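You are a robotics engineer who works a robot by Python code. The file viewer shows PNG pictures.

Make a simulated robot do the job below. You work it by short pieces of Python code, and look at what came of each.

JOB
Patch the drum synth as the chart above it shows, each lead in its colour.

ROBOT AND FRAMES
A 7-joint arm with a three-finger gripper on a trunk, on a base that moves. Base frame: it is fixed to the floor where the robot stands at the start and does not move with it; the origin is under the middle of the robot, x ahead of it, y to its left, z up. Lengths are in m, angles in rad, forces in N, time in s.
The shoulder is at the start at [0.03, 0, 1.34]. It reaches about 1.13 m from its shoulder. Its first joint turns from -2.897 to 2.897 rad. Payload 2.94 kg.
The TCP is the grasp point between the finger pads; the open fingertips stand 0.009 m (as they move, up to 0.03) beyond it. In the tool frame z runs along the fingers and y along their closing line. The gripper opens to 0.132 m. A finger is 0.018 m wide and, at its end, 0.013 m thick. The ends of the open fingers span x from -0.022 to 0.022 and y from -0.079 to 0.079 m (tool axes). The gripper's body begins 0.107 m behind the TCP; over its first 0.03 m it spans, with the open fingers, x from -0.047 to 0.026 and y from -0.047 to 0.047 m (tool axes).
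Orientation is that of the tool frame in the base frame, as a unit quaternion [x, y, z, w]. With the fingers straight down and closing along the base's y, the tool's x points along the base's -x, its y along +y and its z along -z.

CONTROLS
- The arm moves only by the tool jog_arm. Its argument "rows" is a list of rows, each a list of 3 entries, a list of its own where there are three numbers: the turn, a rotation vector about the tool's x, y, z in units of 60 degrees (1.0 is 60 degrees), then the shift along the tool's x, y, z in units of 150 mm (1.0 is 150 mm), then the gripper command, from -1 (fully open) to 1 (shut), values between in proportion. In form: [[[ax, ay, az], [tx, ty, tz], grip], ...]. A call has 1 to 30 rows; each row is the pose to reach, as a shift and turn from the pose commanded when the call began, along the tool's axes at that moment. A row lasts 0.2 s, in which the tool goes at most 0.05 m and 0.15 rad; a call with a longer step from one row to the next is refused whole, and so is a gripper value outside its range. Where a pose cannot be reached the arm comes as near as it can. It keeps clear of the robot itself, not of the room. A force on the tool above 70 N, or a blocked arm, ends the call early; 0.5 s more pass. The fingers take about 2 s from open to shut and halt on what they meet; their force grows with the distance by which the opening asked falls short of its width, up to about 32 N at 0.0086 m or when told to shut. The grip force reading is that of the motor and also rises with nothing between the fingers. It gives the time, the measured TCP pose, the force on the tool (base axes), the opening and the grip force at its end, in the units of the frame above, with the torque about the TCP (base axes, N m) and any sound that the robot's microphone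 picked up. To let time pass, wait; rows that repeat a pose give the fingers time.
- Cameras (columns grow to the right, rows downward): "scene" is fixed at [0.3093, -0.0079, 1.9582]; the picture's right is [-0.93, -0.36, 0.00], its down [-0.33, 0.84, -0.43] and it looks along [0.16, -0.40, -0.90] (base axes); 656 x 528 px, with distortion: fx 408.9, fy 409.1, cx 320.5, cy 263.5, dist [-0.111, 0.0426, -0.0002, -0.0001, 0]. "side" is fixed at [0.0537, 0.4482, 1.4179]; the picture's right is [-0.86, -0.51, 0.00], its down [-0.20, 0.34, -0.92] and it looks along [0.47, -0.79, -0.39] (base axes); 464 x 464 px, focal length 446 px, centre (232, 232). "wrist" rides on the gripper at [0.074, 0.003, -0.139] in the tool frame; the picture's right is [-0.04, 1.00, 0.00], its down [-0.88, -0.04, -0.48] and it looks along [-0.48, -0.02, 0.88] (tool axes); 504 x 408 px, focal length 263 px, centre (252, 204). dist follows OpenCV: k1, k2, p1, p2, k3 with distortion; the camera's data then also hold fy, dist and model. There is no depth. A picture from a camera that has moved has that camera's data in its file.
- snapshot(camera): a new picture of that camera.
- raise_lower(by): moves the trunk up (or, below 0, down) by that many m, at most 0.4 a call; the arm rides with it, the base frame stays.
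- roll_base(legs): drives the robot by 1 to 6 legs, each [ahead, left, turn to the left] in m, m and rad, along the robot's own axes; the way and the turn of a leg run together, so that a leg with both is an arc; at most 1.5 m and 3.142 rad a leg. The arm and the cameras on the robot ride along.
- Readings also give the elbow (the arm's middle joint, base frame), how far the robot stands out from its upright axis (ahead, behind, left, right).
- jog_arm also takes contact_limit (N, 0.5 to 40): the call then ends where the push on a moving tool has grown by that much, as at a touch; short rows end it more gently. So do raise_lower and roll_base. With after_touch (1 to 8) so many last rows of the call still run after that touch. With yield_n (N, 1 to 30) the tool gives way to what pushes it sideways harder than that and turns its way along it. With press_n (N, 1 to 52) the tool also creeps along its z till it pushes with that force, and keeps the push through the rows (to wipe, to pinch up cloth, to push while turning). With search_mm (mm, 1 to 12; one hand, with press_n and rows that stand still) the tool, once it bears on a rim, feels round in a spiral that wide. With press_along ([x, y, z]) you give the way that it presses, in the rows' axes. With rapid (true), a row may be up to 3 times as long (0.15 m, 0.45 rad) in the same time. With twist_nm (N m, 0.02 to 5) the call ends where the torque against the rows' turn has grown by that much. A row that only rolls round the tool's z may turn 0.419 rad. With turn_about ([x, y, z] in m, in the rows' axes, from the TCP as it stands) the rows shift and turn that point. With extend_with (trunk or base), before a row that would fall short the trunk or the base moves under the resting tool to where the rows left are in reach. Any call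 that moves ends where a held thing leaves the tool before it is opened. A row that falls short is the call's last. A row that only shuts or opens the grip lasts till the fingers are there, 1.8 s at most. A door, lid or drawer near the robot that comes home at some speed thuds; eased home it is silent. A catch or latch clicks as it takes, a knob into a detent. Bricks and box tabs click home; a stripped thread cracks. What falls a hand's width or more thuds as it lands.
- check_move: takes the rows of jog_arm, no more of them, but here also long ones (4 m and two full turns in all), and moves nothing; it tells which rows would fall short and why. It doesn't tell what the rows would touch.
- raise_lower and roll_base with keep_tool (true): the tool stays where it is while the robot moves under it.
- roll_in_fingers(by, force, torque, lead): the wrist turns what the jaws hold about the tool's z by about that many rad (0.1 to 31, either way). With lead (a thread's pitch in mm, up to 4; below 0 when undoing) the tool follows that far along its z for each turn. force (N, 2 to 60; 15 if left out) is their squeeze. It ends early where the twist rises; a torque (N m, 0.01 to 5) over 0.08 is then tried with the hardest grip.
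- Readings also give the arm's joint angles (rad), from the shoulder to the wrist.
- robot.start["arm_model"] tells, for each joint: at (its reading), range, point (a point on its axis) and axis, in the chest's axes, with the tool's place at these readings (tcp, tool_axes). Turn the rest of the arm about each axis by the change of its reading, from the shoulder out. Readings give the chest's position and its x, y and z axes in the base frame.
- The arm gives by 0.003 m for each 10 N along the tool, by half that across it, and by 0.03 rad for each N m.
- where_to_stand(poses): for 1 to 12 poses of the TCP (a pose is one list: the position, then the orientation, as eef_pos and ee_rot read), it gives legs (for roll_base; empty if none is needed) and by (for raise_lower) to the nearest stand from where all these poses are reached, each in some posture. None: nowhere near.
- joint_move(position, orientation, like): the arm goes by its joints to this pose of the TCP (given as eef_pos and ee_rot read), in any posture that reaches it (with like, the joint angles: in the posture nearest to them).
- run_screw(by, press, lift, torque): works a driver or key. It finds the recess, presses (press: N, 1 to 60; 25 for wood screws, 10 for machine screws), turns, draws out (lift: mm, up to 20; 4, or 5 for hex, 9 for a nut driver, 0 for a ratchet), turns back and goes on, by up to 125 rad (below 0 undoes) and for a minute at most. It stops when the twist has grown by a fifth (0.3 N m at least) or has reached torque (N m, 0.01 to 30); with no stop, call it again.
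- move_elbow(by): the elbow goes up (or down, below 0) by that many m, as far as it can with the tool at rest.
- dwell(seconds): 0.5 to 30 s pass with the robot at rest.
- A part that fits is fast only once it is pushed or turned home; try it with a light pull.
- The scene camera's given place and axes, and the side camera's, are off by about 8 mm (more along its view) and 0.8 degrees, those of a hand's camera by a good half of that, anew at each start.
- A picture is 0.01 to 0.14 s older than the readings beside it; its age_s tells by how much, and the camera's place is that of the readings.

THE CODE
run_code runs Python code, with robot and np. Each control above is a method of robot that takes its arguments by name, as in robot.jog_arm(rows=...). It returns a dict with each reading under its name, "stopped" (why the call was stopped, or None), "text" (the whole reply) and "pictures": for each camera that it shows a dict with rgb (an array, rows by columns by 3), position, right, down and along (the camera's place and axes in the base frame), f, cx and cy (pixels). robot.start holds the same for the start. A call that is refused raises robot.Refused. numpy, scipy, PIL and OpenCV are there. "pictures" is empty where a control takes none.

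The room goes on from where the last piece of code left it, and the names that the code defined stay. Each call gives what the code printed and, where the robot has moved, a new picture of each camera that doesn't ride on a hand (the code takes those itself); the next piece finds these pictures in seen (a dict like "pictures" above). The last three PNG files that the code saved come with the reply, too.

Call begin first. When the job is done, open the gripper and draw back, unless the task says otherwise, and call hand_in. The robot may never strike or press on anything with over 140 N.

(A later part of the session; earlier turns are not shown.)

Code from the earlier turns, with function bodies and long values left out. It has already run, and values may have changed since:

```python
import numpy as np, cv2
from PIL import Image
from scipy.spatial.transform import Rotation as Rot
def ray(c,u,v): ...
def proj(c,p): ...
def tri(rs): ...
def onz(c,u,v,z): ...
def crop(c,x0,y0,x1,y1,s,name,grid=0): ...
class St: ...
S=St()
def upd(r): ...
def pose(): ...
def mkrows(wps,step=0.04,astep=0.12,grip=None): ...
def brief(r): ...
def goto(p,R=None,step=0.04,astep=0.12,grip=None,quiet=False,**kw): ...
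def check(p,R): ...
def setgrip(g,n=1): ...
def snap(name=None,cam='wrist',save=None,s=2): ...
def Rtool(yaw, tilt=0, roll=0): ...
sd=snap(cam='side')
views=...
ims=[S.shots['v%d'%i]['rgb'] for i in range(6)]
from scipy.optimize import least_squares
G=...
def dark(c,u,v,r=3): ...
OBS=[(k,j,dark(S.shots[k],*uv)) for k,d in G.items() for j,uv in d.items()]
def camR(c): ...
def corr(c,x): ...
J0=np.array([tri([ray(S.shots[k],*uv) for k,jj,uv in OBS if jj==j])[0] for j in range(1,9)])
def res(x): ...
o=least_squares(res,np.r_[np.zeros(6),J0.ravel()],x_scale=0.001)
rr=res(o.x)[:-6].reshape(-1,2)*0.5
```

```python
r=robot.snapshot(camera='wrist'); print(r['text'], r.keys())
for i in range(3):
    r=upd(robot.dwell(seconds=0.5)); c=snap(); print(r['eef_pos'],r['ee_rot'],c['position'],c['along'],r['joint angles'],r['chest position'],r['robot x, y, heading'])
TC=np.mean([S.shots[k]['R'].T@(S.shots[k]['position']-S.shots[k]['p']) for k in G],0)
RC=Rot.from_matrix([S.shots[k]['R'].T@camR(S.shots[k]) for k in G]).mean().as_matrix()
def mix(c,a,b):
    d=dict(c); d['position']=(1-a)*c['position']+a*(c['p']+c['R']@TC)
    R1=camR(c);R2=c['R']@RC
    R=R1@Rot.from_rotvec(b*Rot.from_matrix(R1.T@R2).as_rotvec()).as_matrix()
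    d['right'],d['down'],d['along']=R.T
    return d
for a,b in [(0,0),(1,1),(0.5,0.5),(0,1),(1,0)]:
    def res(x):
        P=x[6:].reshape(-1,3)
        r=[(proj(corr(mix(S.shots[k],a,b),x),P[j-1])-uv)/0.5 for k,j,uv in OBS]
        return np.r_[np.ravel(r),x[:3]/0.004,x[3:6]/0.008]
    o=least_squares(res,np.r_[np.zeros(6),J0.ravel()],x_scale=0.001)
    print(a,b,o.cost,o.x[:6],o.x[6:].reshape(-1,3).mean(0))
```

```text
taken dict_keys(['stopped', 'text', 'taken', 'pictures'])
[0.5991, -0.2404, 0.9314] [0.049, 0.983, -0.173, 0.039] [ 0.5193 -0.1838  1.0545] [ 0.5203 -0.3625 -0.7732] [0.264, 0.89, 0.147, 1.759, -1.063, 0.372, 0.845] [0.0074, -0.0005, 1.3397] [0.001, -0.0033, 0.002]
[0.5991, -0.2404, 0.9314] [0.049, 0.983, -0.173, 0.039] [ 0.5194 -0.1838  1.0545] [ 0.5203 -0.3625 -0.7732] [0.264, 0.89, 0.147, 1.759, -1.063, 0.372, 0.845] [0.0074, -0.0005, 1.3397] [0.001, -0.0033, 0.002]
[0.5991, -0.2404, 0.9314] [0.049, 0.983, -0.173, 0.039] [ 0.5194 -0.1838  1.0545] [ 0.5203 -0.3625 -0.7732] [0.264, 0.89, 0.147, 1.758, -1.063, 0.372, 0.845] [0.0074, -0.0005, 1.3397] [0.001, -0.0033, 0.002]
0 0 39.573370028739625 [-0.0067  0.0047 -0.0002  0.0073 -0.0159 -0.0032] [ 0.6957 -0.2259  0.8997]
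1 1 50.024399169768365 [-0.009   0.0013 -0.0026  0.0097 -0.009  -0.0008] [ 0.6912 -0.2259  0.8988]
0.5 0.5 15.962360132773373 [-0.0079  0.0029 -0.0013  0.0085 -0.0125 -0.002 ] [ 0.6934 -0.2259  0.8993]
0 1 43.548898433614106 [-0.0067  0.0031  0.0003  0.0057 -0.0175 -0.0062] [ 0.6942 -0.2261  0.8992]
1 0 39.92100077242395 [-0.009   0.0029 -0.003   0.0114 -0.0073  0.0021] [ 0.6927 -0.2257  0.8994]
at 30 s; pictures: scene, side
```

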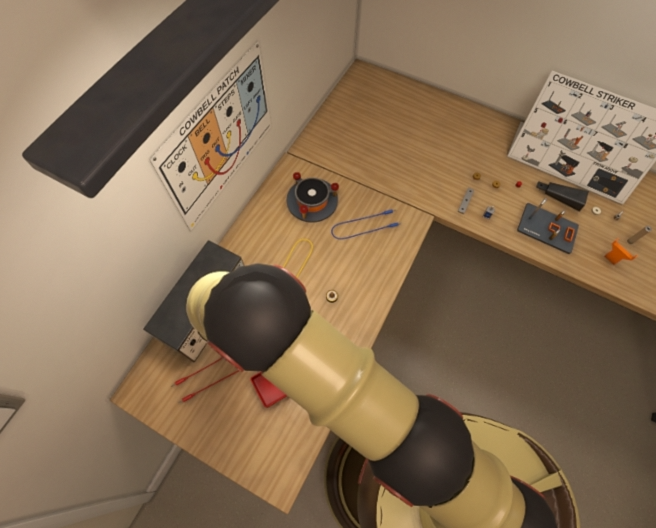

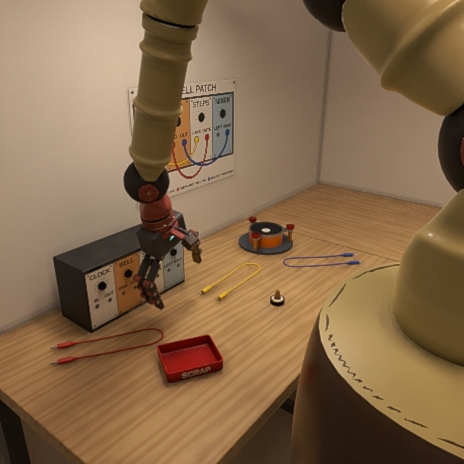

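```python
def panel(x):
    c=x[:3];yaw=x[3];pitch=x[4];h=x[5]
    n=np.array([np.cos(yaw),np.sin(yaw),0]);l=np.array([-np.sin(yaw),np.cos(yaw),0])
    return np.array([c+l*((1.5-(j//2))*pitch+(h if j%2==0 else -h)) for j in range(8)]),n,l
def jit(c,e):
    d=dict(c); Rj=Rot.from_rotvec(e[3:]).as_matrix()
    d['position']=c['position']+e[:3]; d['right'],d['down'],d['along']=(Rj@camR(c)).T
    return d
keys=list(G)
def camk(k,x): 
    i=keys.index(k); return jit(corr(mix(S.shots[k],.5,.5),x),x[12+6*i:18+6*i])
def res(x):
    P=panel(x[6:12])[0]; cs={k:camk(k,x) for k in keys}
    r=[(proj(cs[k],P[j-1])-uv)/0.2 for k,j,uv in OBS]
    E=x[12:].reshape(-1,6)
    return np.r_[np.ravel(r),x[:3]/0.004,x[3:6]/0.008,E[:,:3].ravel()/0.0005,E[:,3:].ravel()/0.0013]
o=least_squares(res,np.r_[np.zeros(6),0.693,-0.226,0.899,-0.12,0.07,0.0165,np.zeros(6*len(keys))],x_scale=0.001)
print(o.cost,o.x[:12]);print(np.sqrt(np.diag(np.linalg.inv(o.jac.T@o.jac)))[:12])
XC=o.x[:6].copy();PX=o.x[6:12].copy();JK,NN,LL=panel(PX);UP=np.array([0,0,1.])
CK={k:camk(k,o.x) for k in keys}
def cam(c): return corr(mix(c,.5,.5),XC)
def projN(c,P):
    q=P-c['position'];z=q@c['along']
    return c['cx']+c['f']*(q@c['right'])/z,c['cy']+c['f']*(q@c['down'])/z
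def rect(c,org,ex,ey,w,h,s):
    # s px per mm; org is centre
    xs=(np.arange(int(w*s))-w*s/2)/s/1000;ys=(np.arange(int(h*s))-h*s/2)/s/1000
    P=np.array(org)+xs[None,:,None]*np.array(ex)+ys[:,None,None]*np.array(ey)
    u,v=projN(c,P)
    return cv2.remap(c['rgb'],u.astype(np.float32),v.astype(np.float32),cv2.INTER_CUBIC)
ims=[rect(CK[k],PX[:3],-LL,-UP,320,180,2.5) for k in ['p1','v0','v3','v5']]
Image.fromarray(np.vstack([np.hstack(ims[:2]),np.hstack(ims[2:])])).save('a.png')
print(JK)
```

```text
11.298353039846333 [-0.0076  0.0014 -0.0004  0.0074 -0.0131 -0.0035  0.6924 -0.2256  0.8983 -0.1254  0.0698  0.0164]
[0.0008 0.0011 0.0011 0.0026 0.0023 0.0028 0.0013 0.0008 0.001  0.0035 0.0004 0.0001]
[[ 0.7076 -0.1054  0.8983]
 [ 0.7035 -0.138   0.8983]
 [ 0.6988 -0.1746  0.8983]
 [ 0.6947 -0.2073  0.8983]
 [ 0.6901 -0.2439  0.8983]
 [ 0.686  -0.2765  0.8983]
 [ 0.6814 -0.3132  0.8983]
 [ 0.6773 -0.3458  0.8983]]
at 30 s; pictures: a.png
```

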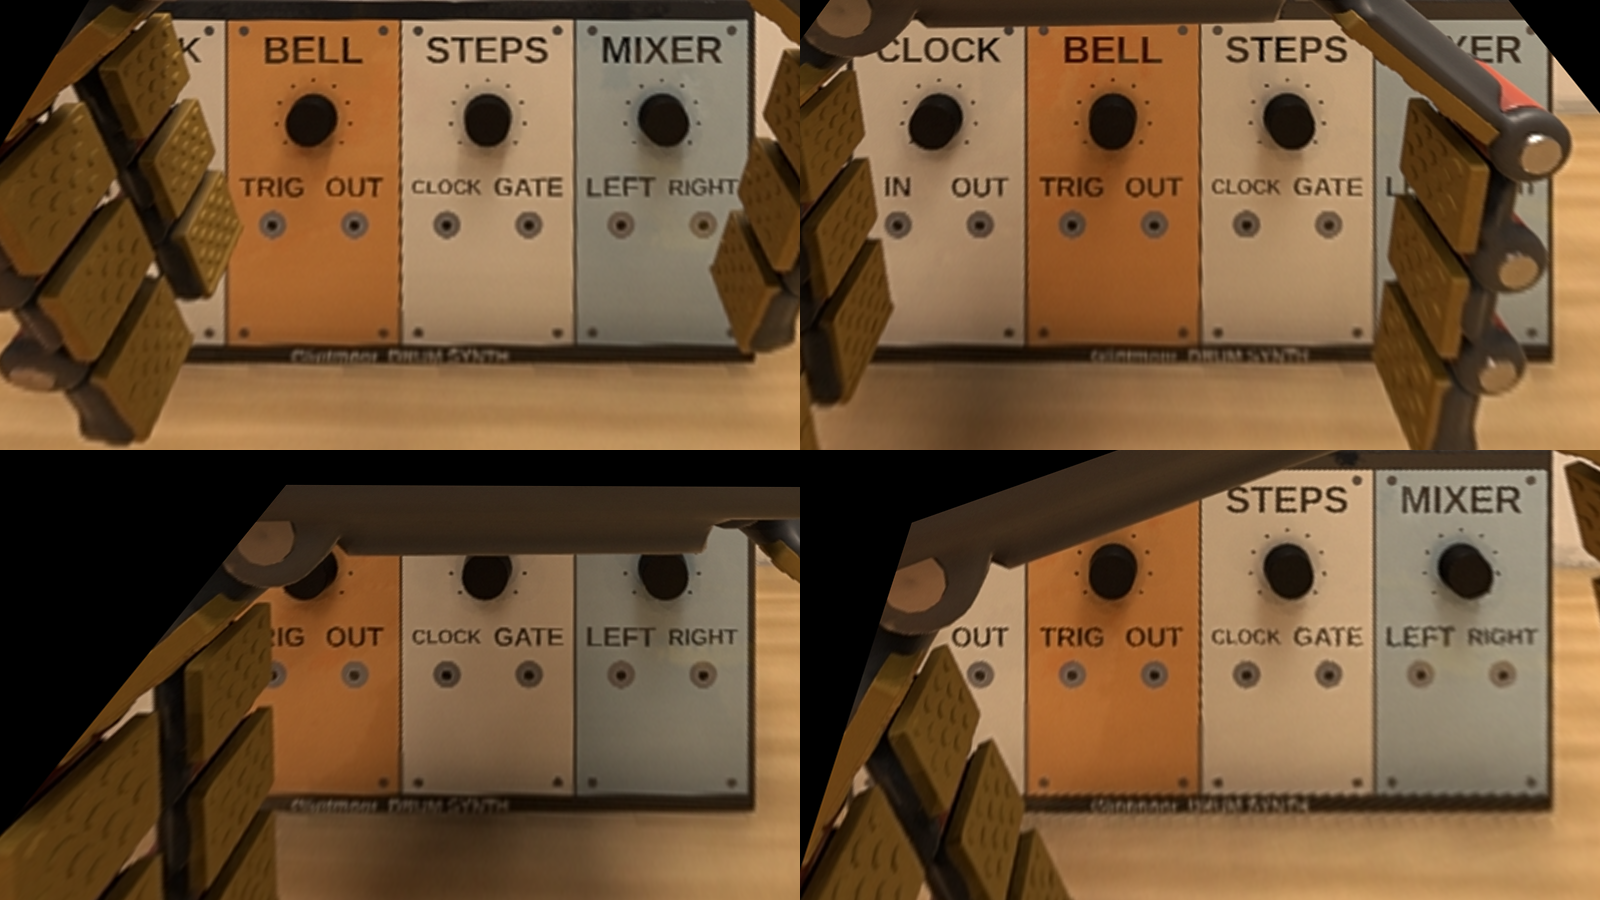

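```python
def gridim(im,org_xy,s,step=10):
    im=im.copy();h,w=im.shape[:2]
    for i in range(-30,31):
        x=int(w/2+i*step*s);y=int(h/2+i*step*s)
        if 0<=x<w: im[:8 if i else 20,x]=(0,0,255); im[h//2-2:h//2+3,x]=(0,0,255)
        if 0<=y<h: im[y,:8 if i else 20]=(0,0,255); im[y-0,w//2-2:w//2+3]=(0,0,255)
    return im
ims=[gridim(rect(CK[k],[0.575,-0.345,0.8495],[0,-1,0],[-1,0,0],100,100,5),0,5) for k in ['p1','v2','v3','v4','v5','v0']]
Image.fromarray(np.vstack([np.hstack(ims[:3]),np.hstack(ims[3:])])).save('a.png')
ims=[gridim(rect(CK[k],PX[:3]+LL*0.035*s_+UP*0.035,-LL,-UP,50,90,8),0,8) for k,s_ in [('p1',-1),('v0',1),('v4',1),('v5',-3)]]
Image.fromarray(np.hstack(ims)).save('b.png')
for k in ['p1','v0','v4','v5']: print(CK[k]['position'])
```

```text
[ 0.4942 -0.2403  1.0327]
[ 0.5394 -0.1838  1.0478]
[ 0.5114 -0.2806  1.0547]
[ 0.519  -0.1903  1.0576]
at 30 s; pictures: a.png, b.png
```

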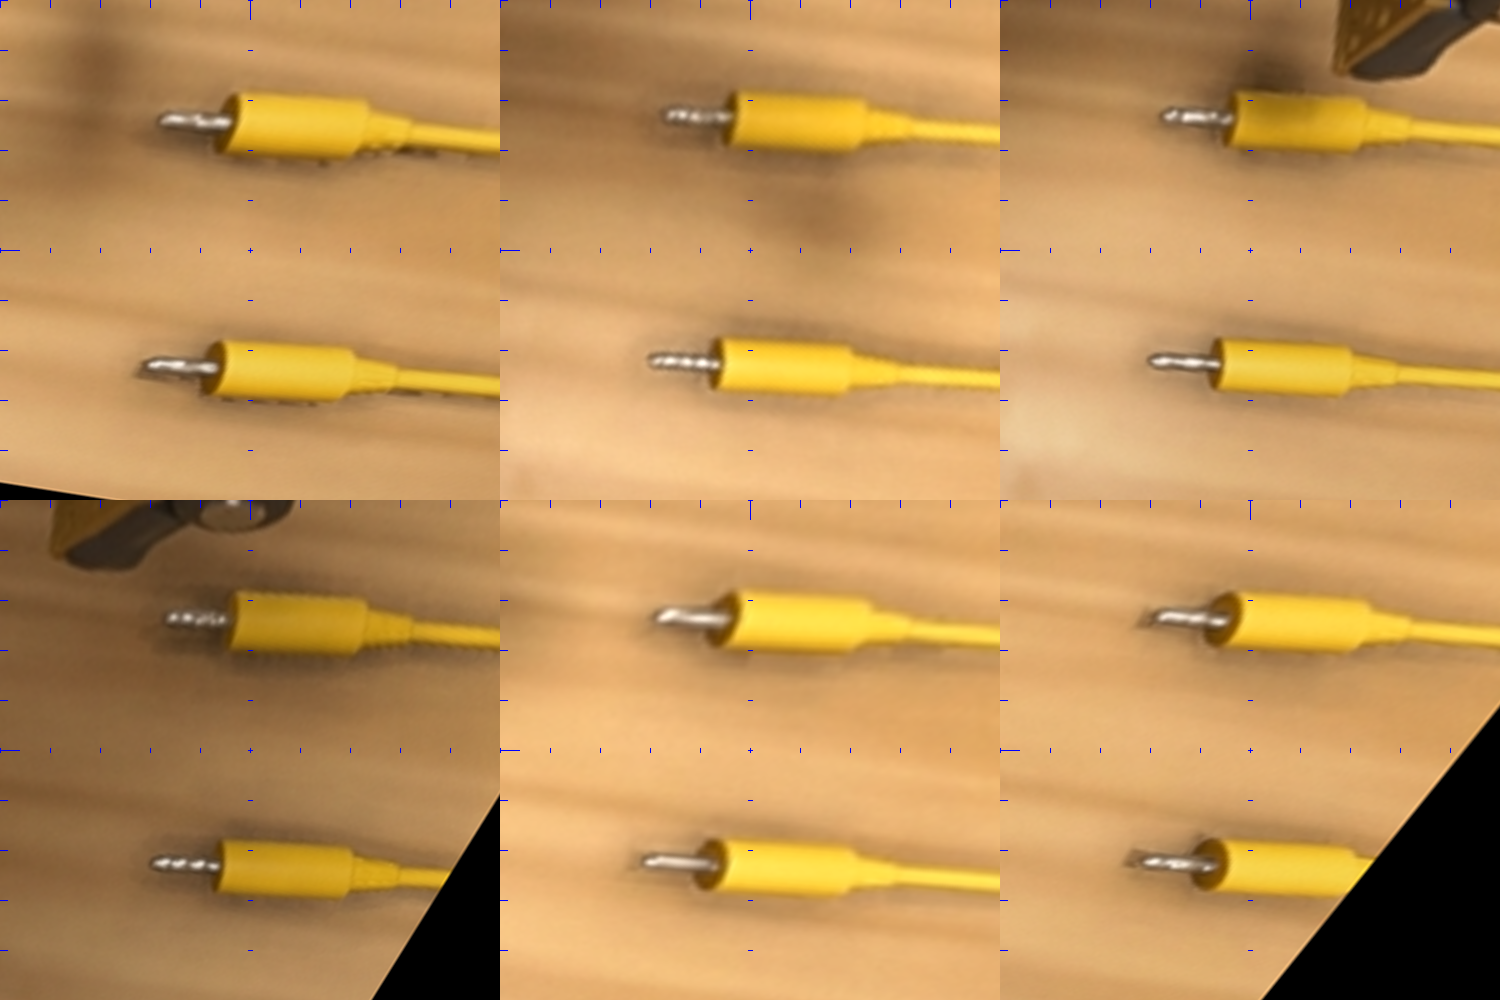

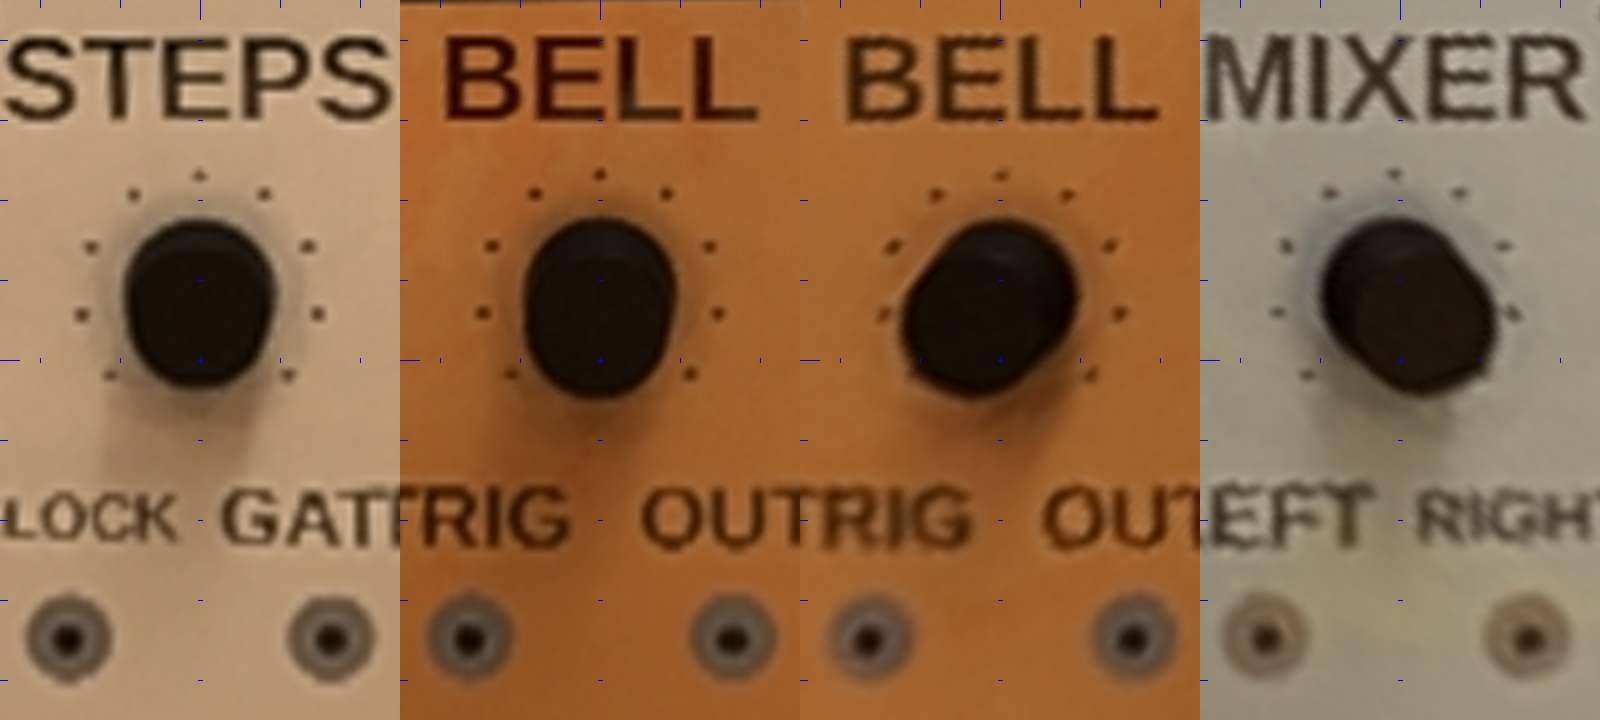

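```python
def settle(): return upd(robot.dwell(seconds=0.5))
def gw(w): return 1-2*w/0.132
goto([0.60,-0.15,0.98],Rtool(0.3))
goto([0.64,-0.06,0.98],Rtool(0.7));settle()
c=snap('r0',save='a.png')
def top(c,cx,cy,w=300,s=3,z=0.849,yaw=0):
    f=np.array([np.cos(yaw),np.sin(yaw),0]);l=np.array([-np.sin(yaw),np.cos(yaw),0])
    return gridim(rect(cam(c),[cx,cy,z],-l,-f,w,w,s),0,s)
Image.fromarray(top(c,0.64,-0.06)).save('b.png')
print(S.last['joint angles'])
```

```text
t 31.9 pos [ 0.6001 -0.1497  0.9783] F [-0.8, -0.8, -0.5] T [0.04, -0.01, -0.02] w 0.1322 ff 0.0 stop None
   > joints allow a turn about the tool's z of: [3.491, -2.443]
t 33.2 pos [ 0.64   -0.0599  0.9805] F [-1.0, 0.5, -0.4] T [-0.03, -0.02, 0.02] w 0.1322 ff 0.0 stop None
   > joints allow a turn about the tool's z of: [3.84, -2.094]
[0.105, 0.894, -0.031, 1.773, 0.012, 0.503, -0.819]
at 34 s; pictures: scene, side, a.png, b.png
```

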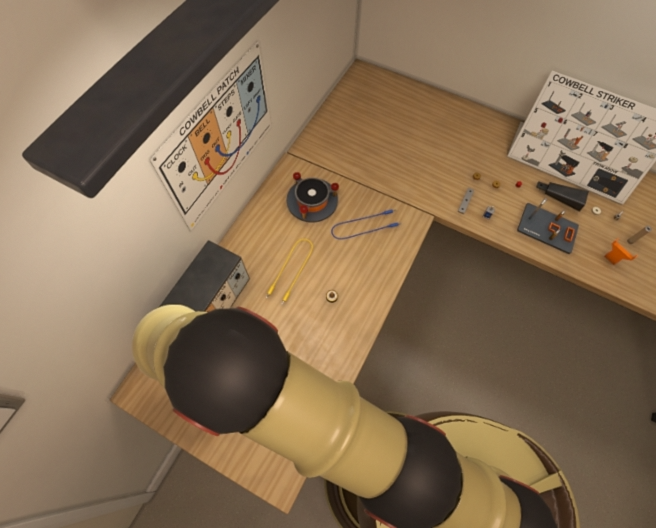

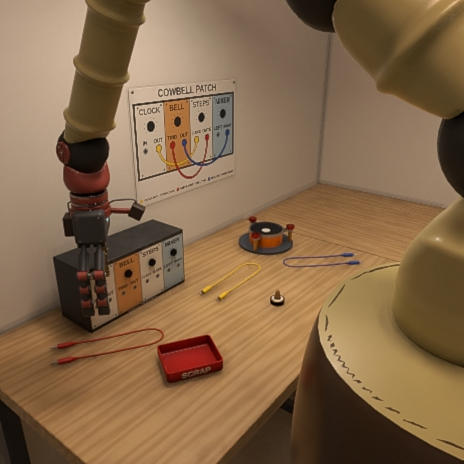

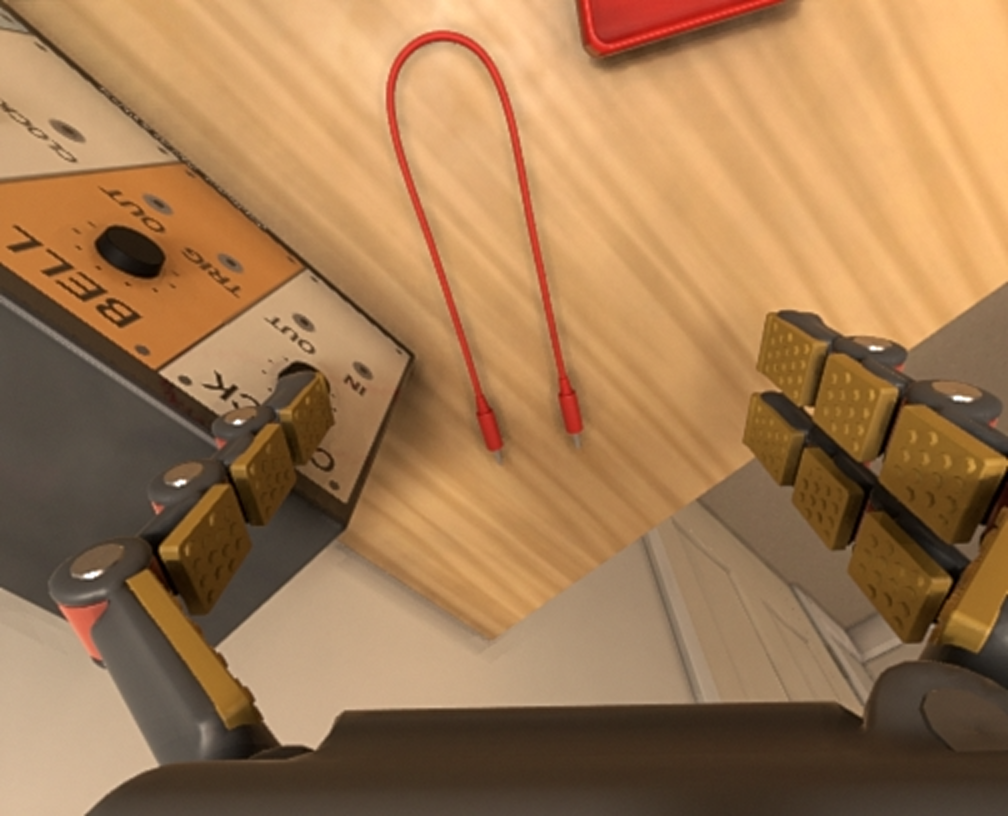

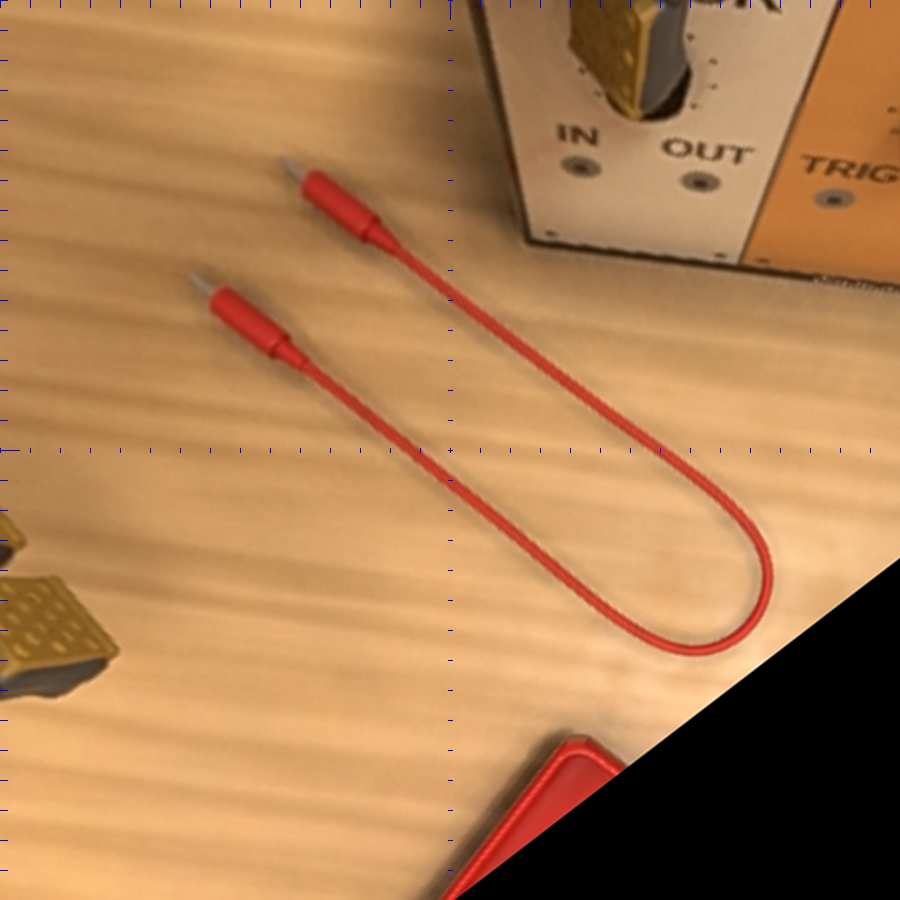

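```python
goto([0.60,0.02,0.95],Rtool(0.9))
setgrip(gw(0.026));setgrip(gw(0.026))
goto([0.60,0.02,0.885],Rtool(0.9))
r=goto([0.60,0.02,0.845],Rtool(0.9),step=0.002,contact_limit=3)
r=settle();brief(r); c=snap(); print(mix(c,.5,.5)['position']-c['R']@TC)
p,R=pose()
goto(p+[0,0,0.012],Rtool(0.9))
setgrip(gw(0.011));setgrip(gw(0.011))
r=goto([0.60,0.02,0.845],Rtool(0.9),step=0.001,contact_limit=3)
r=settle();brief(r); c=snap('touch11',save='a.png'); print(mix(c,.5,.5)['position']-c['R']@TC)
sd=snap(cam='side');crop(sd,40,290,160,410,8,'c.png')
goto([0.60,0.02,0.9],Rtool(0.9))
```

```text
t 35.5 pos [0.599  0.0207 0.951 ] F [0.1, 0.1, -0.3] T [0.01, 0.0, 0.03] w 0.1322 ff 0.1 stop None
   > joints allow a turn about the tool's z of: [3.84, -2.094]
t 37.8 pos [0.5985 0.0206 0.952 ] F [0.7, 0.4, -0.4] T [0.0, -0.02, -0.03] w 0.0258 ff 0.1 stop None
   > mean force: [0.04, -0.09, -0.03]
   > joints allow a turn about the tool's z of: [3.84, -2.094]
t 38.1 pos [0.5984 0.0206 0.952 ] F [0.0, -0.7, 0.4] T [0.0, -0.01, -0.02] w 0.0258 ff 0.1 stop None
   > mean force: [0.64, -0.16, 0.03]
   > joints allow a turn about the tool's z of: [3.84, -2.094]
t 39.0 pos [0.6027 0.0218 0.8846] F [-0.3, -0.5, -0.1] T [0.02, -0.08, 0.01] w 0.0258 ff 0.0 stop None
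   > joints allow a turn about the tool's z of: [3.84, -2.094]
t 41.3 pos [0.5989 0.0211 0.8697] F [0.5, -0.4, -0.7] T [0.03, -0.02, -0.03] w 0.0258 ff 0.1 stop stopped in row 9: the force on the tool changed by as much as was asked; the commanded pose now lies on the row's line, as far along as the tool got
   > joints allow a turn about the tool's z of: [3.84, -2.094]
   > stopped in row 9: the force on the tool changed by as much as was asked; the commanded pose now lies on the row's line, as far along as the tool got
t 41.9 pos [0.5989 0.0209 0.8698] F [0.3, 0.1, -0.2] T [0.05, -0.04, 0.0] w 0.0258 ff 0.1 stop None
   > mean force: [-0.53, -0.53, 0.04]
[0.599  0.0206 0.8696]
t 42.6 pos [0.5976 0.019  0.883 ] F [-0.1, -0.2, -0.3] T [-0.01, 0.03, -0.02] w 0.0258 ff 0.1 stop None
   > joints allow a turn about the tool's z of: [3.84, -2.094]
t 43.4 pos [0.5971 0.0194 0.8834] F [0.1, -0.4, -0.8] T [-0.02, 0.05, 0.03] w 0.0107 ff 0.4 stop None
   > mean force: [-0.07, 0.36, -0.25]
   > joints allow a turn about the tool's z of: [3.84, -2.094]
t 43.7 pos [0.5971 0.0192 0.8835] F [0.1, 0.2, -0.9] T [0.02, -0.01, 0.02] w 0.0106 ff 0.1 stop None
   > mean force: [0.1, 0.23, 0.15]
   > joints allow a turn about the tool's z of: [3.84, -2.094]
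t 47.4 pos [0.6012 0.021  0.869 ] F [0.4, 0.5, -0.6] T [-0.02, -0.01, 0.0] w 0.0107 ff 0.1 stop stopped in row 16: the force on the tool changed by as much as was asked; the commanded pose now lies on the row's line, as far along as the tool got
   > joints allow a turn about the tool's z of: [3.84, -2.094]
   > stopped in row 16: the force on the tool changed by as much as was asked; the commanded pose now lies on the row's line, as far along as the tool got
t 47.9 pos [0.601  0.0208 0.8692] F [-0.5, 0.2, 0.3] T [0.02, 0.0, -0.02] w 0.0107 ff 0.1 stop None
   > mean force: [0.29, 0.09, -0.12]
[0.6    0.02   0.8693]
t 48.7 pos [0.6007 0.0192 0.8962] F [-0.8, -0.8, 0.3] T [-0.03, 0.02, -0.01] w 0.0105 ff 0.0 stop None
   > joints allow a turn about the tool's z of: [3.84, -2.094]
at 49 s; pictures: scene, side, a.png, c.png
```

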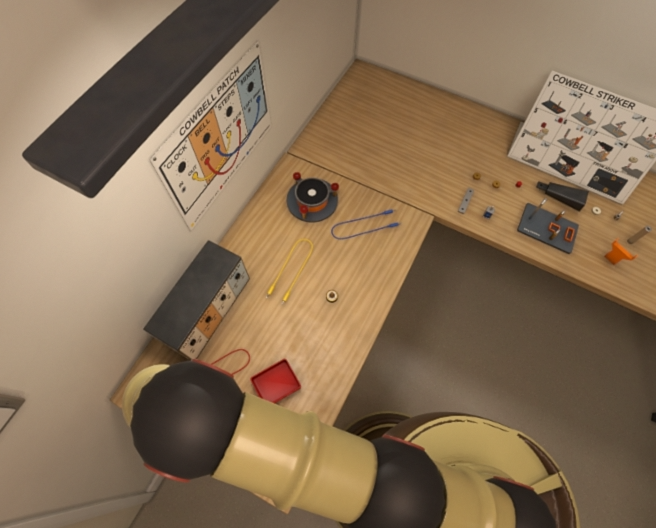

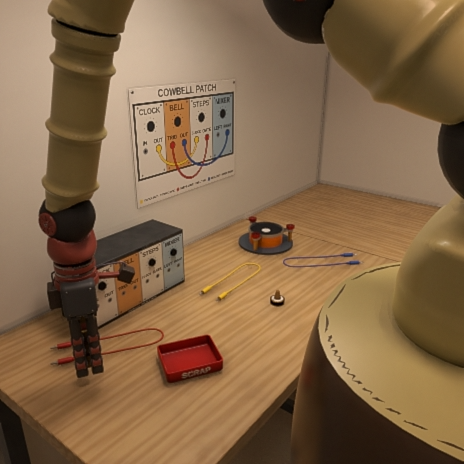

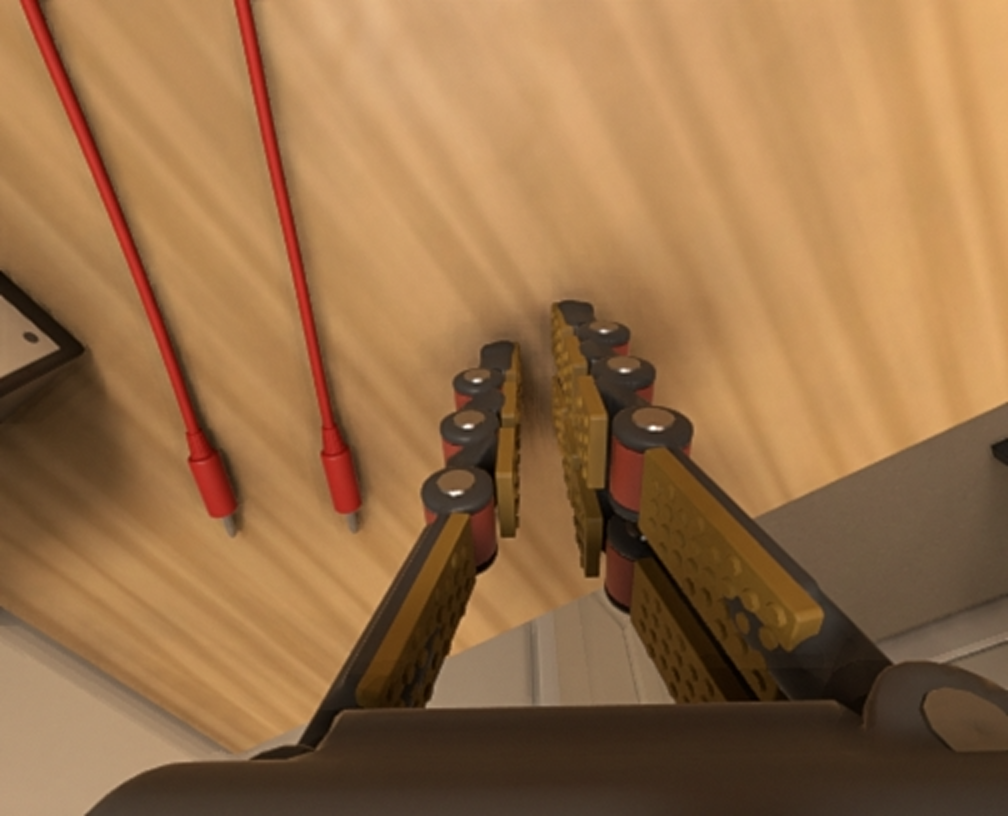

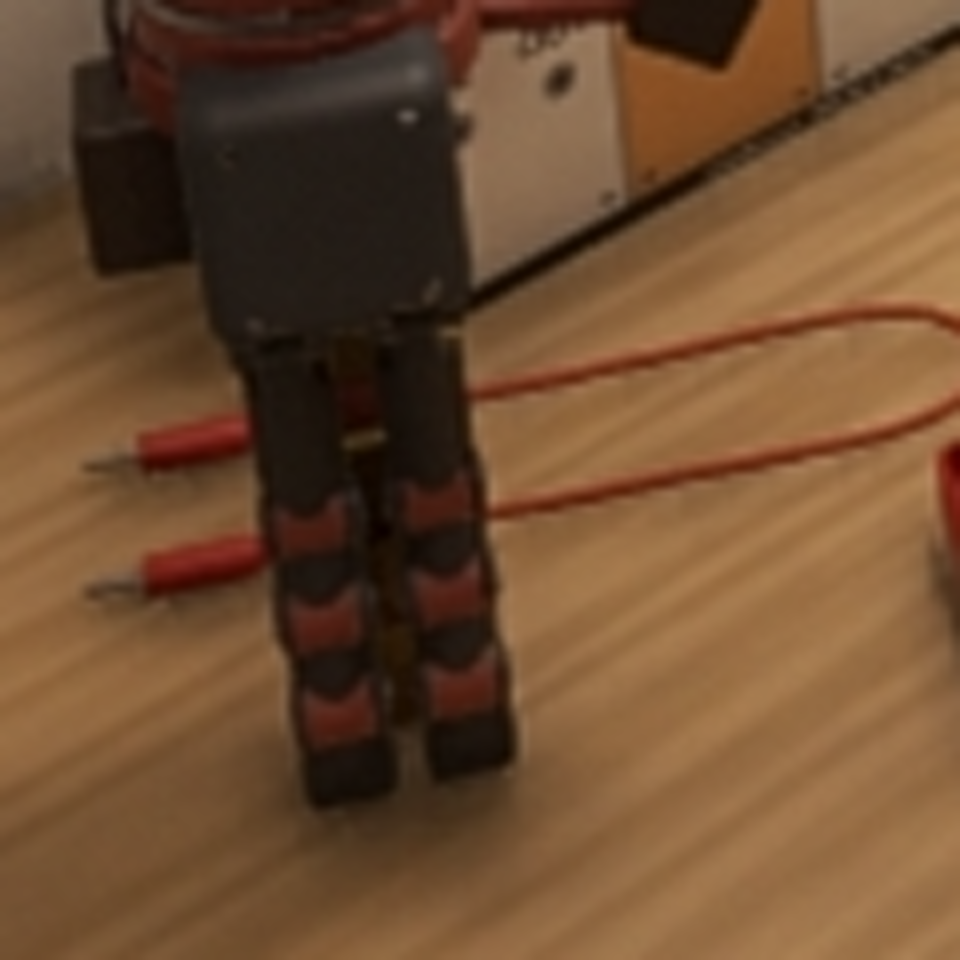

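```python
from scipy.optimize import minimize
ZP=0.849
def softmask(rgb,col):
    a=rgb.astype(np.float32)+1;R,Gc,B=a[...,0],a[...,1],a[...,2]
    if col=='r': return np.clip((0.68-Gc/R)/0.4,0,1)
    if col=='y': return np.clip((0.44-B/Gc*0.78)/0.22,0,1)*np.clip((Gc/R-0.6)/0.1,0,1)
    if col=='b': return np.clip((B/(R+B)-0.35)/0.3,0,1)
def axis(yaw,pitch=0): return np.array([np.cos(yaw)*np.cos(pitch),np.sin(yaw)*np.cos(pitch),np.sin(pitch)])
TH=np.linspace(0,2*np.pi,24,endpoint=False)
def seg_hull(c,F,d,s0,r0,s1,r1):
    e1=np.cross(d,[0,0,1.]);e1/=np.linalg.norm(e1);e2=np.cross(d,e1)
    ring=np.cos(TH)[:,None]*e1+np.sin(TH)[:,None]*e2
    P=np.r_[F+d*s0+ring*r0,F+d*s1+ring*r1]
    u,v=projN(c,P);return cv2.convexHull(np.c_[u,v].astype(np.float32))[:,0]
SEG=[(0,.0055,-.028,.0055),(-.028,.0036,-.037,.0024),(-.037,.0018,-.042,.0018)]
def render(c,F,d,box,ss=6,segs=SEG):
    x0,y0,x1,y1=box;im=np.zeros(((y1-y0)*ss,(x1-x0)*ss),np.uint8)
    for sg in segs:
        h=(seg_hull(c,F,d,*sg)-[x0,y0]+0.5)*ss-0.5
        cv2.fillConvexPoly(im,np.round(h*16).astype(np.int32),255,cv2.LINE_8,4)
    return cv2.GaussianBlur(cv2.resize(im.astype(np.float32)/255,(x1-x0,y1-y0),interpolation=cv2.INTER_AREA),(0,0),0.7)
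def overlay(c,F,d,s=8,half=45,extra=()):
    uv=proj(c,F-d*0.01);x0=int(np.clip(uv[0]-half,0,504-2*half));y0=int(np.clip(uv[1]-half,0,408-2*half))
    im=cv2.resize(c['rgb'][y0:y0+2*half,x0:x0+2*half],None,fx=s,fy=s,interpolation=cv2.INTER_CUBIC)
    for sg in SEG[:2]+[(0,.00175,.014,.00175)]:
        h=(seg_hull(c,F,d,*sg)-[x0,y0]+0.5)*s-0.5
        cv2.polylines(im,[np.round(h).astype(np.int32)],True,(0,255,0),1)
    for P in extra:
        q=(proj(c,P)-[x0,y0]+0.5)*s-0.5
        cv2.drawMarker(im,tuple(int(round(t)) for t in q),(0,255,255),cv2.MARKER_CROSS,12,1)
    return im
def fitplug(c0,col,F,yaw,z=ZP,save=None):
    c=cam(c0);m=softmask(c['rgb'],col);F=np.array([F[0],F[1],z])
    uv=np.array([proj(c,F+axis(yaw)*s) for s in(0.0,-0.042)])
    box=(max(0,int(uv[:,0].min()-25)),max(0,int(uv[:,1].min()-25)),min(504,int(uv[:,0].max()+25)),min(408,int(uv[:,1].max()+25)))
    mm=m[box[1]:box[3],box[0]:box[2]]
    def mk(x):
        d=axis(yaw+x[2]*0.05);return F-axis(yaw)*0.014+np.array([x[0],x[1],0])*0.001+d*0.014,d
    def cost(x):
        return ((render(c,*mk(x),box)-mm)**2).sum()
    best=min([np.array([a,b,0.]) for a in range(-6,7,3) for b in range(-6,7,3)],key=cost)
    for k in (2.,0.7):
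        best=minimize(cost,best,method='Nelder-Mead',options=dict(initial_simplex=np.r_[[best],best+np.eye(3)*k],xatol=0.03,fatol=0.02)).x
    Ff,d=mk(best)
    if save: Image.fromarray(overlay(c,Ff,d)).save(save)
    return Ff,yaw+best[2]*0.05
for k in ['r0','touch11']:
    print(fitplug(S.shots[k],'r',[0.7307,-0.0127],0.93,save=k+'.png'),fitplug(S.shots[k],'r',[0.6913,0.018],0.93))
```

```text
(array([ 0.7284, -0.0142,  0.849 ]), np.float64(0.9115458976275489)) (array([0.6897, 0.016 , 0.849 ]), np.float64(0.9082027843049503))
(array([ 0.7276, -0.0139,  0.849 ]), np.float64(0.9010566784826411)) (array([0.6891, 0.0163, 0.849 ]), np.float64(0.9004867828444382))
at 49 s; pictures: r0.png, touch11.png
```

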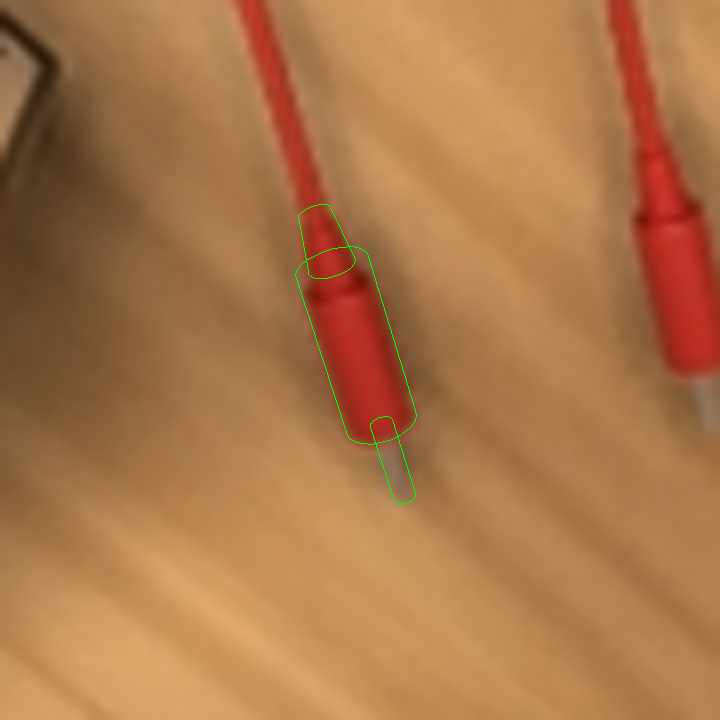

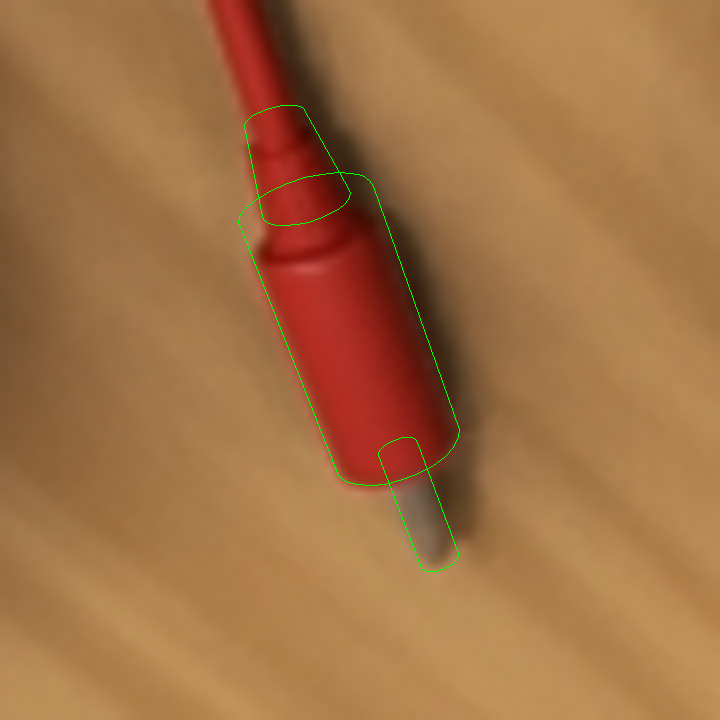

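```python
def fitdim(c,col,F,yaw):
    m=softmask(c['rgb'],col);F=np.array([F[0],F[1],ZP])
    uv=np.array([proj(c,F+axis(yaw)*s) for s in(0.0,-0.042)])
    box=(max(0,int(uv[:,0].min()-18)),max(0,int(uv[:,1].min()-18)),min(504,int(uv[:,0].max()+18)),min(408,int(uv[:,1].max()+18)))
    mm=m[box[1]:box[3],box[0]:box[2]]
    def cost(x):
        L=0.027+x[3]*.001;r=.0055+x[4]*.0003;L2=L+.009+x[5]*.001
        sg=[(0,r,-L,r),(-L,.0036+x[6]*.0003,-L2,.0024),(-L2,.0018,-.07,.0018)]
        return ((render(c,F+np.array([x[0],x[1],0])*.001,axis(yaw+x[2]*.03),box,segs=sg)-mm)**2).sum()
    b=np.zeros(7)
    for k in (1.5,0.7,0.5): b=minimize(cost,b,method='Nelder-Mead',options=dict(initial_simplex=np.r_[[b],b+np.eye(7)*k],xatol=0.03,fatol=0.02)).x
    return 27+b[3],5.5+.3*b[4],9+b[5],3.6+.3*b[6]
for k in ['v2','v3','v4','p1']:
    F,yw=fitplug(S.shots[k],'y',[0.553,-0.338],1.51)
    print(k,F,yw,np.array(fitdim(cam(S.shots[k]),'y',F,yw)))
for k in ['r0','touch11']:
    F,yw=fitplug(S.shots[k],'r',[0.689,0.016],0.9)
    print(k,F,yw,np.array(fitdim(cam(S.shots[k]),'r',F,yw)))
```

```text
v2 [ 0.5528 -0.3395  0.849 ] 1.5182098702879232 [22.7324  5.3362 11.1352  4.1791]
v3 [ 0.5521 -0.3398  0.849 ] 1.5184037570479976 [22.694   5.261  11.3582  4.0961]
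v4 [ 0.552  -0.3398  0.849 ] 1.5137013795983099 [23.4048  5.4067 12.3952  4.3573]
p1 [ 0.5512 -0.3411  0.849 ] 1.507638576540815 [20.8736  5.4751 13.316   4.2094]
r0 [0.6898 0.0162 0.849 ] 0.9083617302389579 [24.2916  5.0869 11.4441  3.8961]
touch11 [0.689  0.0163 0.849 ] 0.9032922748882128 [24.7891  5.2245 11.8765  4.2775]
at 49 s; pictures: none, as the robot has not moved
```

```python
SEG[:]=[(0,.0054,-.026,.0054),(-.026,.0038,-.036,.0025),(-.036,.0018,-.042,.0018)]
goto([0.58,-0.02,0.95],Rtool(0.9),grip=gw(0.024))
goto([0.57,-0.12,0.95],Rtool(2.48))
goto([0.580,-0.160,0.91],Rtool(2.48));settle()
c=snap('u0',save='a.png')
p,R=pose();print(p,S.last['joint angles'])
Image.fromarray(top(c,0.58,-0.16,w=160,s=5,z=0.8453)).save('b.png')
```

```text
t 50.2 pos [ 0.5773 -0.0214  0.9494] F [-1.1, 0.6, 0.6] T [-0.01, -0.01, 0.0] w 0.0238 ff 0.0 stop None
   > joints allow a turn about the tool's z of: [3.84, -2.094]
t 54.0 pos [ 0.5691 -0.1161  0.9528] F [-0.2, 0.6, -0.4] T [-0.02, 0.0, 0.02] w 0.0238 ff 0.0 stop None
   > joints allow a turn about the tool's z of: [5.585, -0.349]
t 54.9 pos [ 0.5785 -0.1592  0.907 ] F [0.7, 0.0, -0.3] T [-0.01, 0.0, -0.01] w 0.0238 ff 0.0 stop None
   > joints allow a turn about the tool's z of: [5.76, -0.175]
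[ 0.5785 -0.1592  0.9072] [0.286, 0.899, 0.145, 1.763, 0.014, 0.328, -2.777]
at 55 s; pictures: scene, side, a.png, b.png
```

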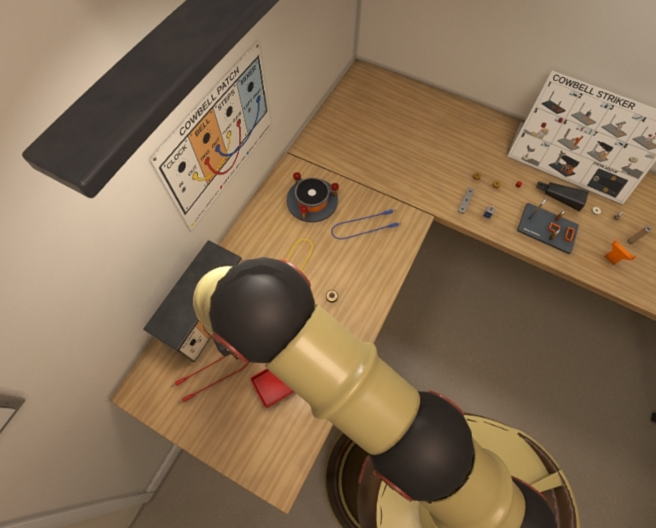

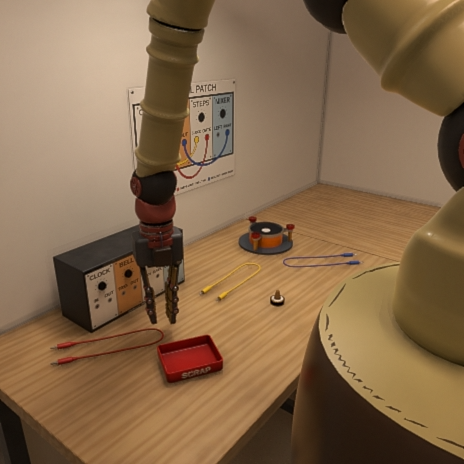

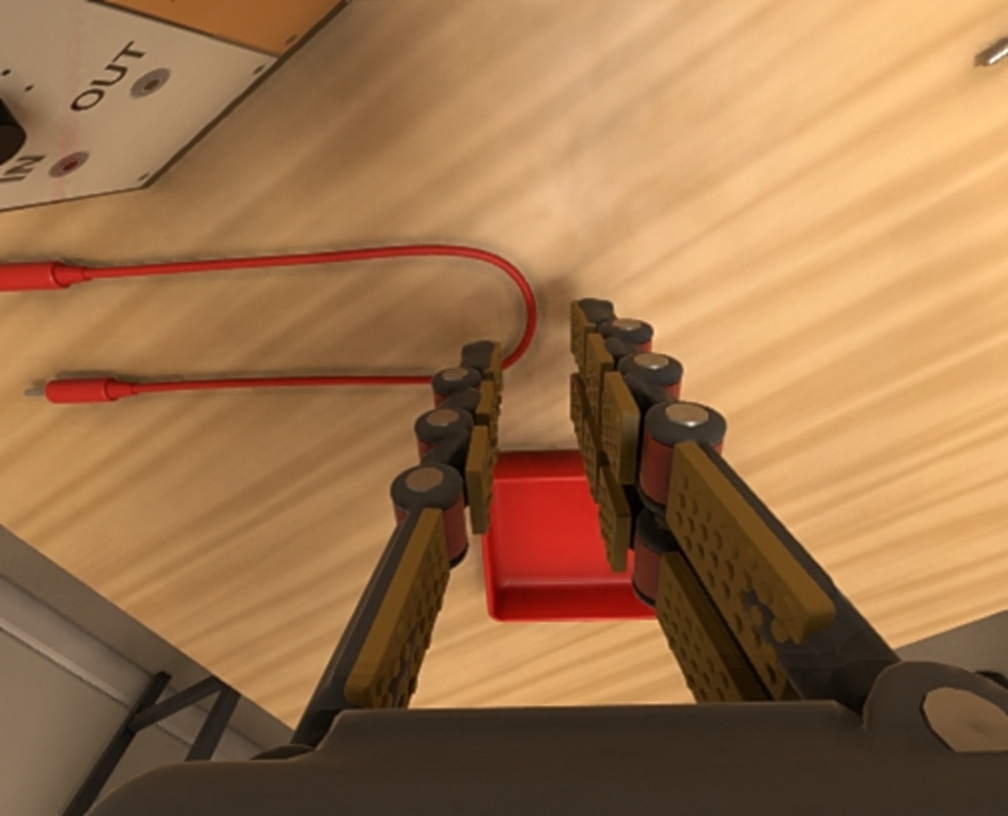

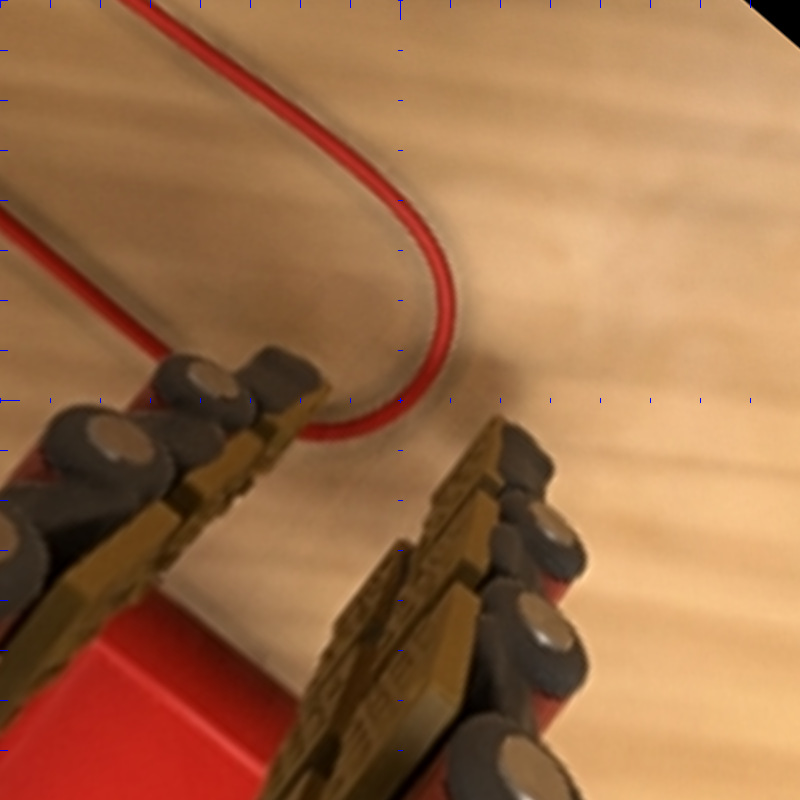

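```python
def est():
    # pose averaged from the reading and the camera's data
    c=snap(); m=mix(c,.5,.5); R=camR(m)@RC.T
    return m['position']-R@TC,R,c
def go(p,R=None,**kw):
    r=goto(p,R,quiet=True,**kw); settle(); return r
go([0.584,-0.163,0.885],Rtool(2.48))
r=go([0.584,-0.163,0.865],Rtool(2.48),step=0.002,contact_limit=3);print(pose()[0])
setgrip(gw(0.003));setgrip(gw(0.003))
p,R=pose()
go(p+[0,0,0.006],R)
snap(save='a.png')
go([0.53,-0.235,0.877],Rtool(2.40),step=0.015)
snap(save='b.png');brief(S.last)
```

```text
t 59.5 pos [ 0.5884 -0.165   0.87  ] F [-0.3, 0.4, -1.1] T [0.04, -0.01, 0.02] w 0.0238 ff 0.1 stop stopped in row 12: the force on the tool changed by as much as was asked; the commanded pose now lies on the row's line, as far along as the tool got
   > joints allow a turn about the tool's z of: [5.76, -0.175]
   > stopped in row 12: the force on the tool changed by as much as was asked; the commanded pose now lies on the row's line, as far along as the tool got
[ 0.5883 -0.165   0.8702]
t 61.8 pos [ 0.5876 -0.1642  0.8691] F [-0.5, 0.5, 0.0] T [-0.01, 0.0, 0.04] w 0.0045 ff 0.0 stop stopped in row 1: the held thing left the tool; the commanded pose is now the measured one
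   > mean force: [0.23, 0.21, 0.03]
   > joints allow a turn about the tool's z of: [5.76, -0.175]
   > stopped in row 1: the held thing left the tool; the commanded pose is now the measured one
t 62.1 pos [ 0.5876 -0.1642  0.8691] F [-0.8, 0.5, 0.1] T [-0.02, 0.0, 0.01] w 0.0045 ff 0.1 stop None
   > mean force: [0.03, -0.2, 0.3]
   > joints allow a turn about the tool's z of: [5.76, -0.175]
t 65.9 pos [ 0.5283 -0.2351  0.876 ] F [0.3, 0.3, 0.2] T [0.01, 0.01, -0.03] w 0.0045 ff 0.1 stop None
   > mean force: [-0.32, -0.03, -0.04]
at 66 s; pictures: scene, side, a.png, b.png
```

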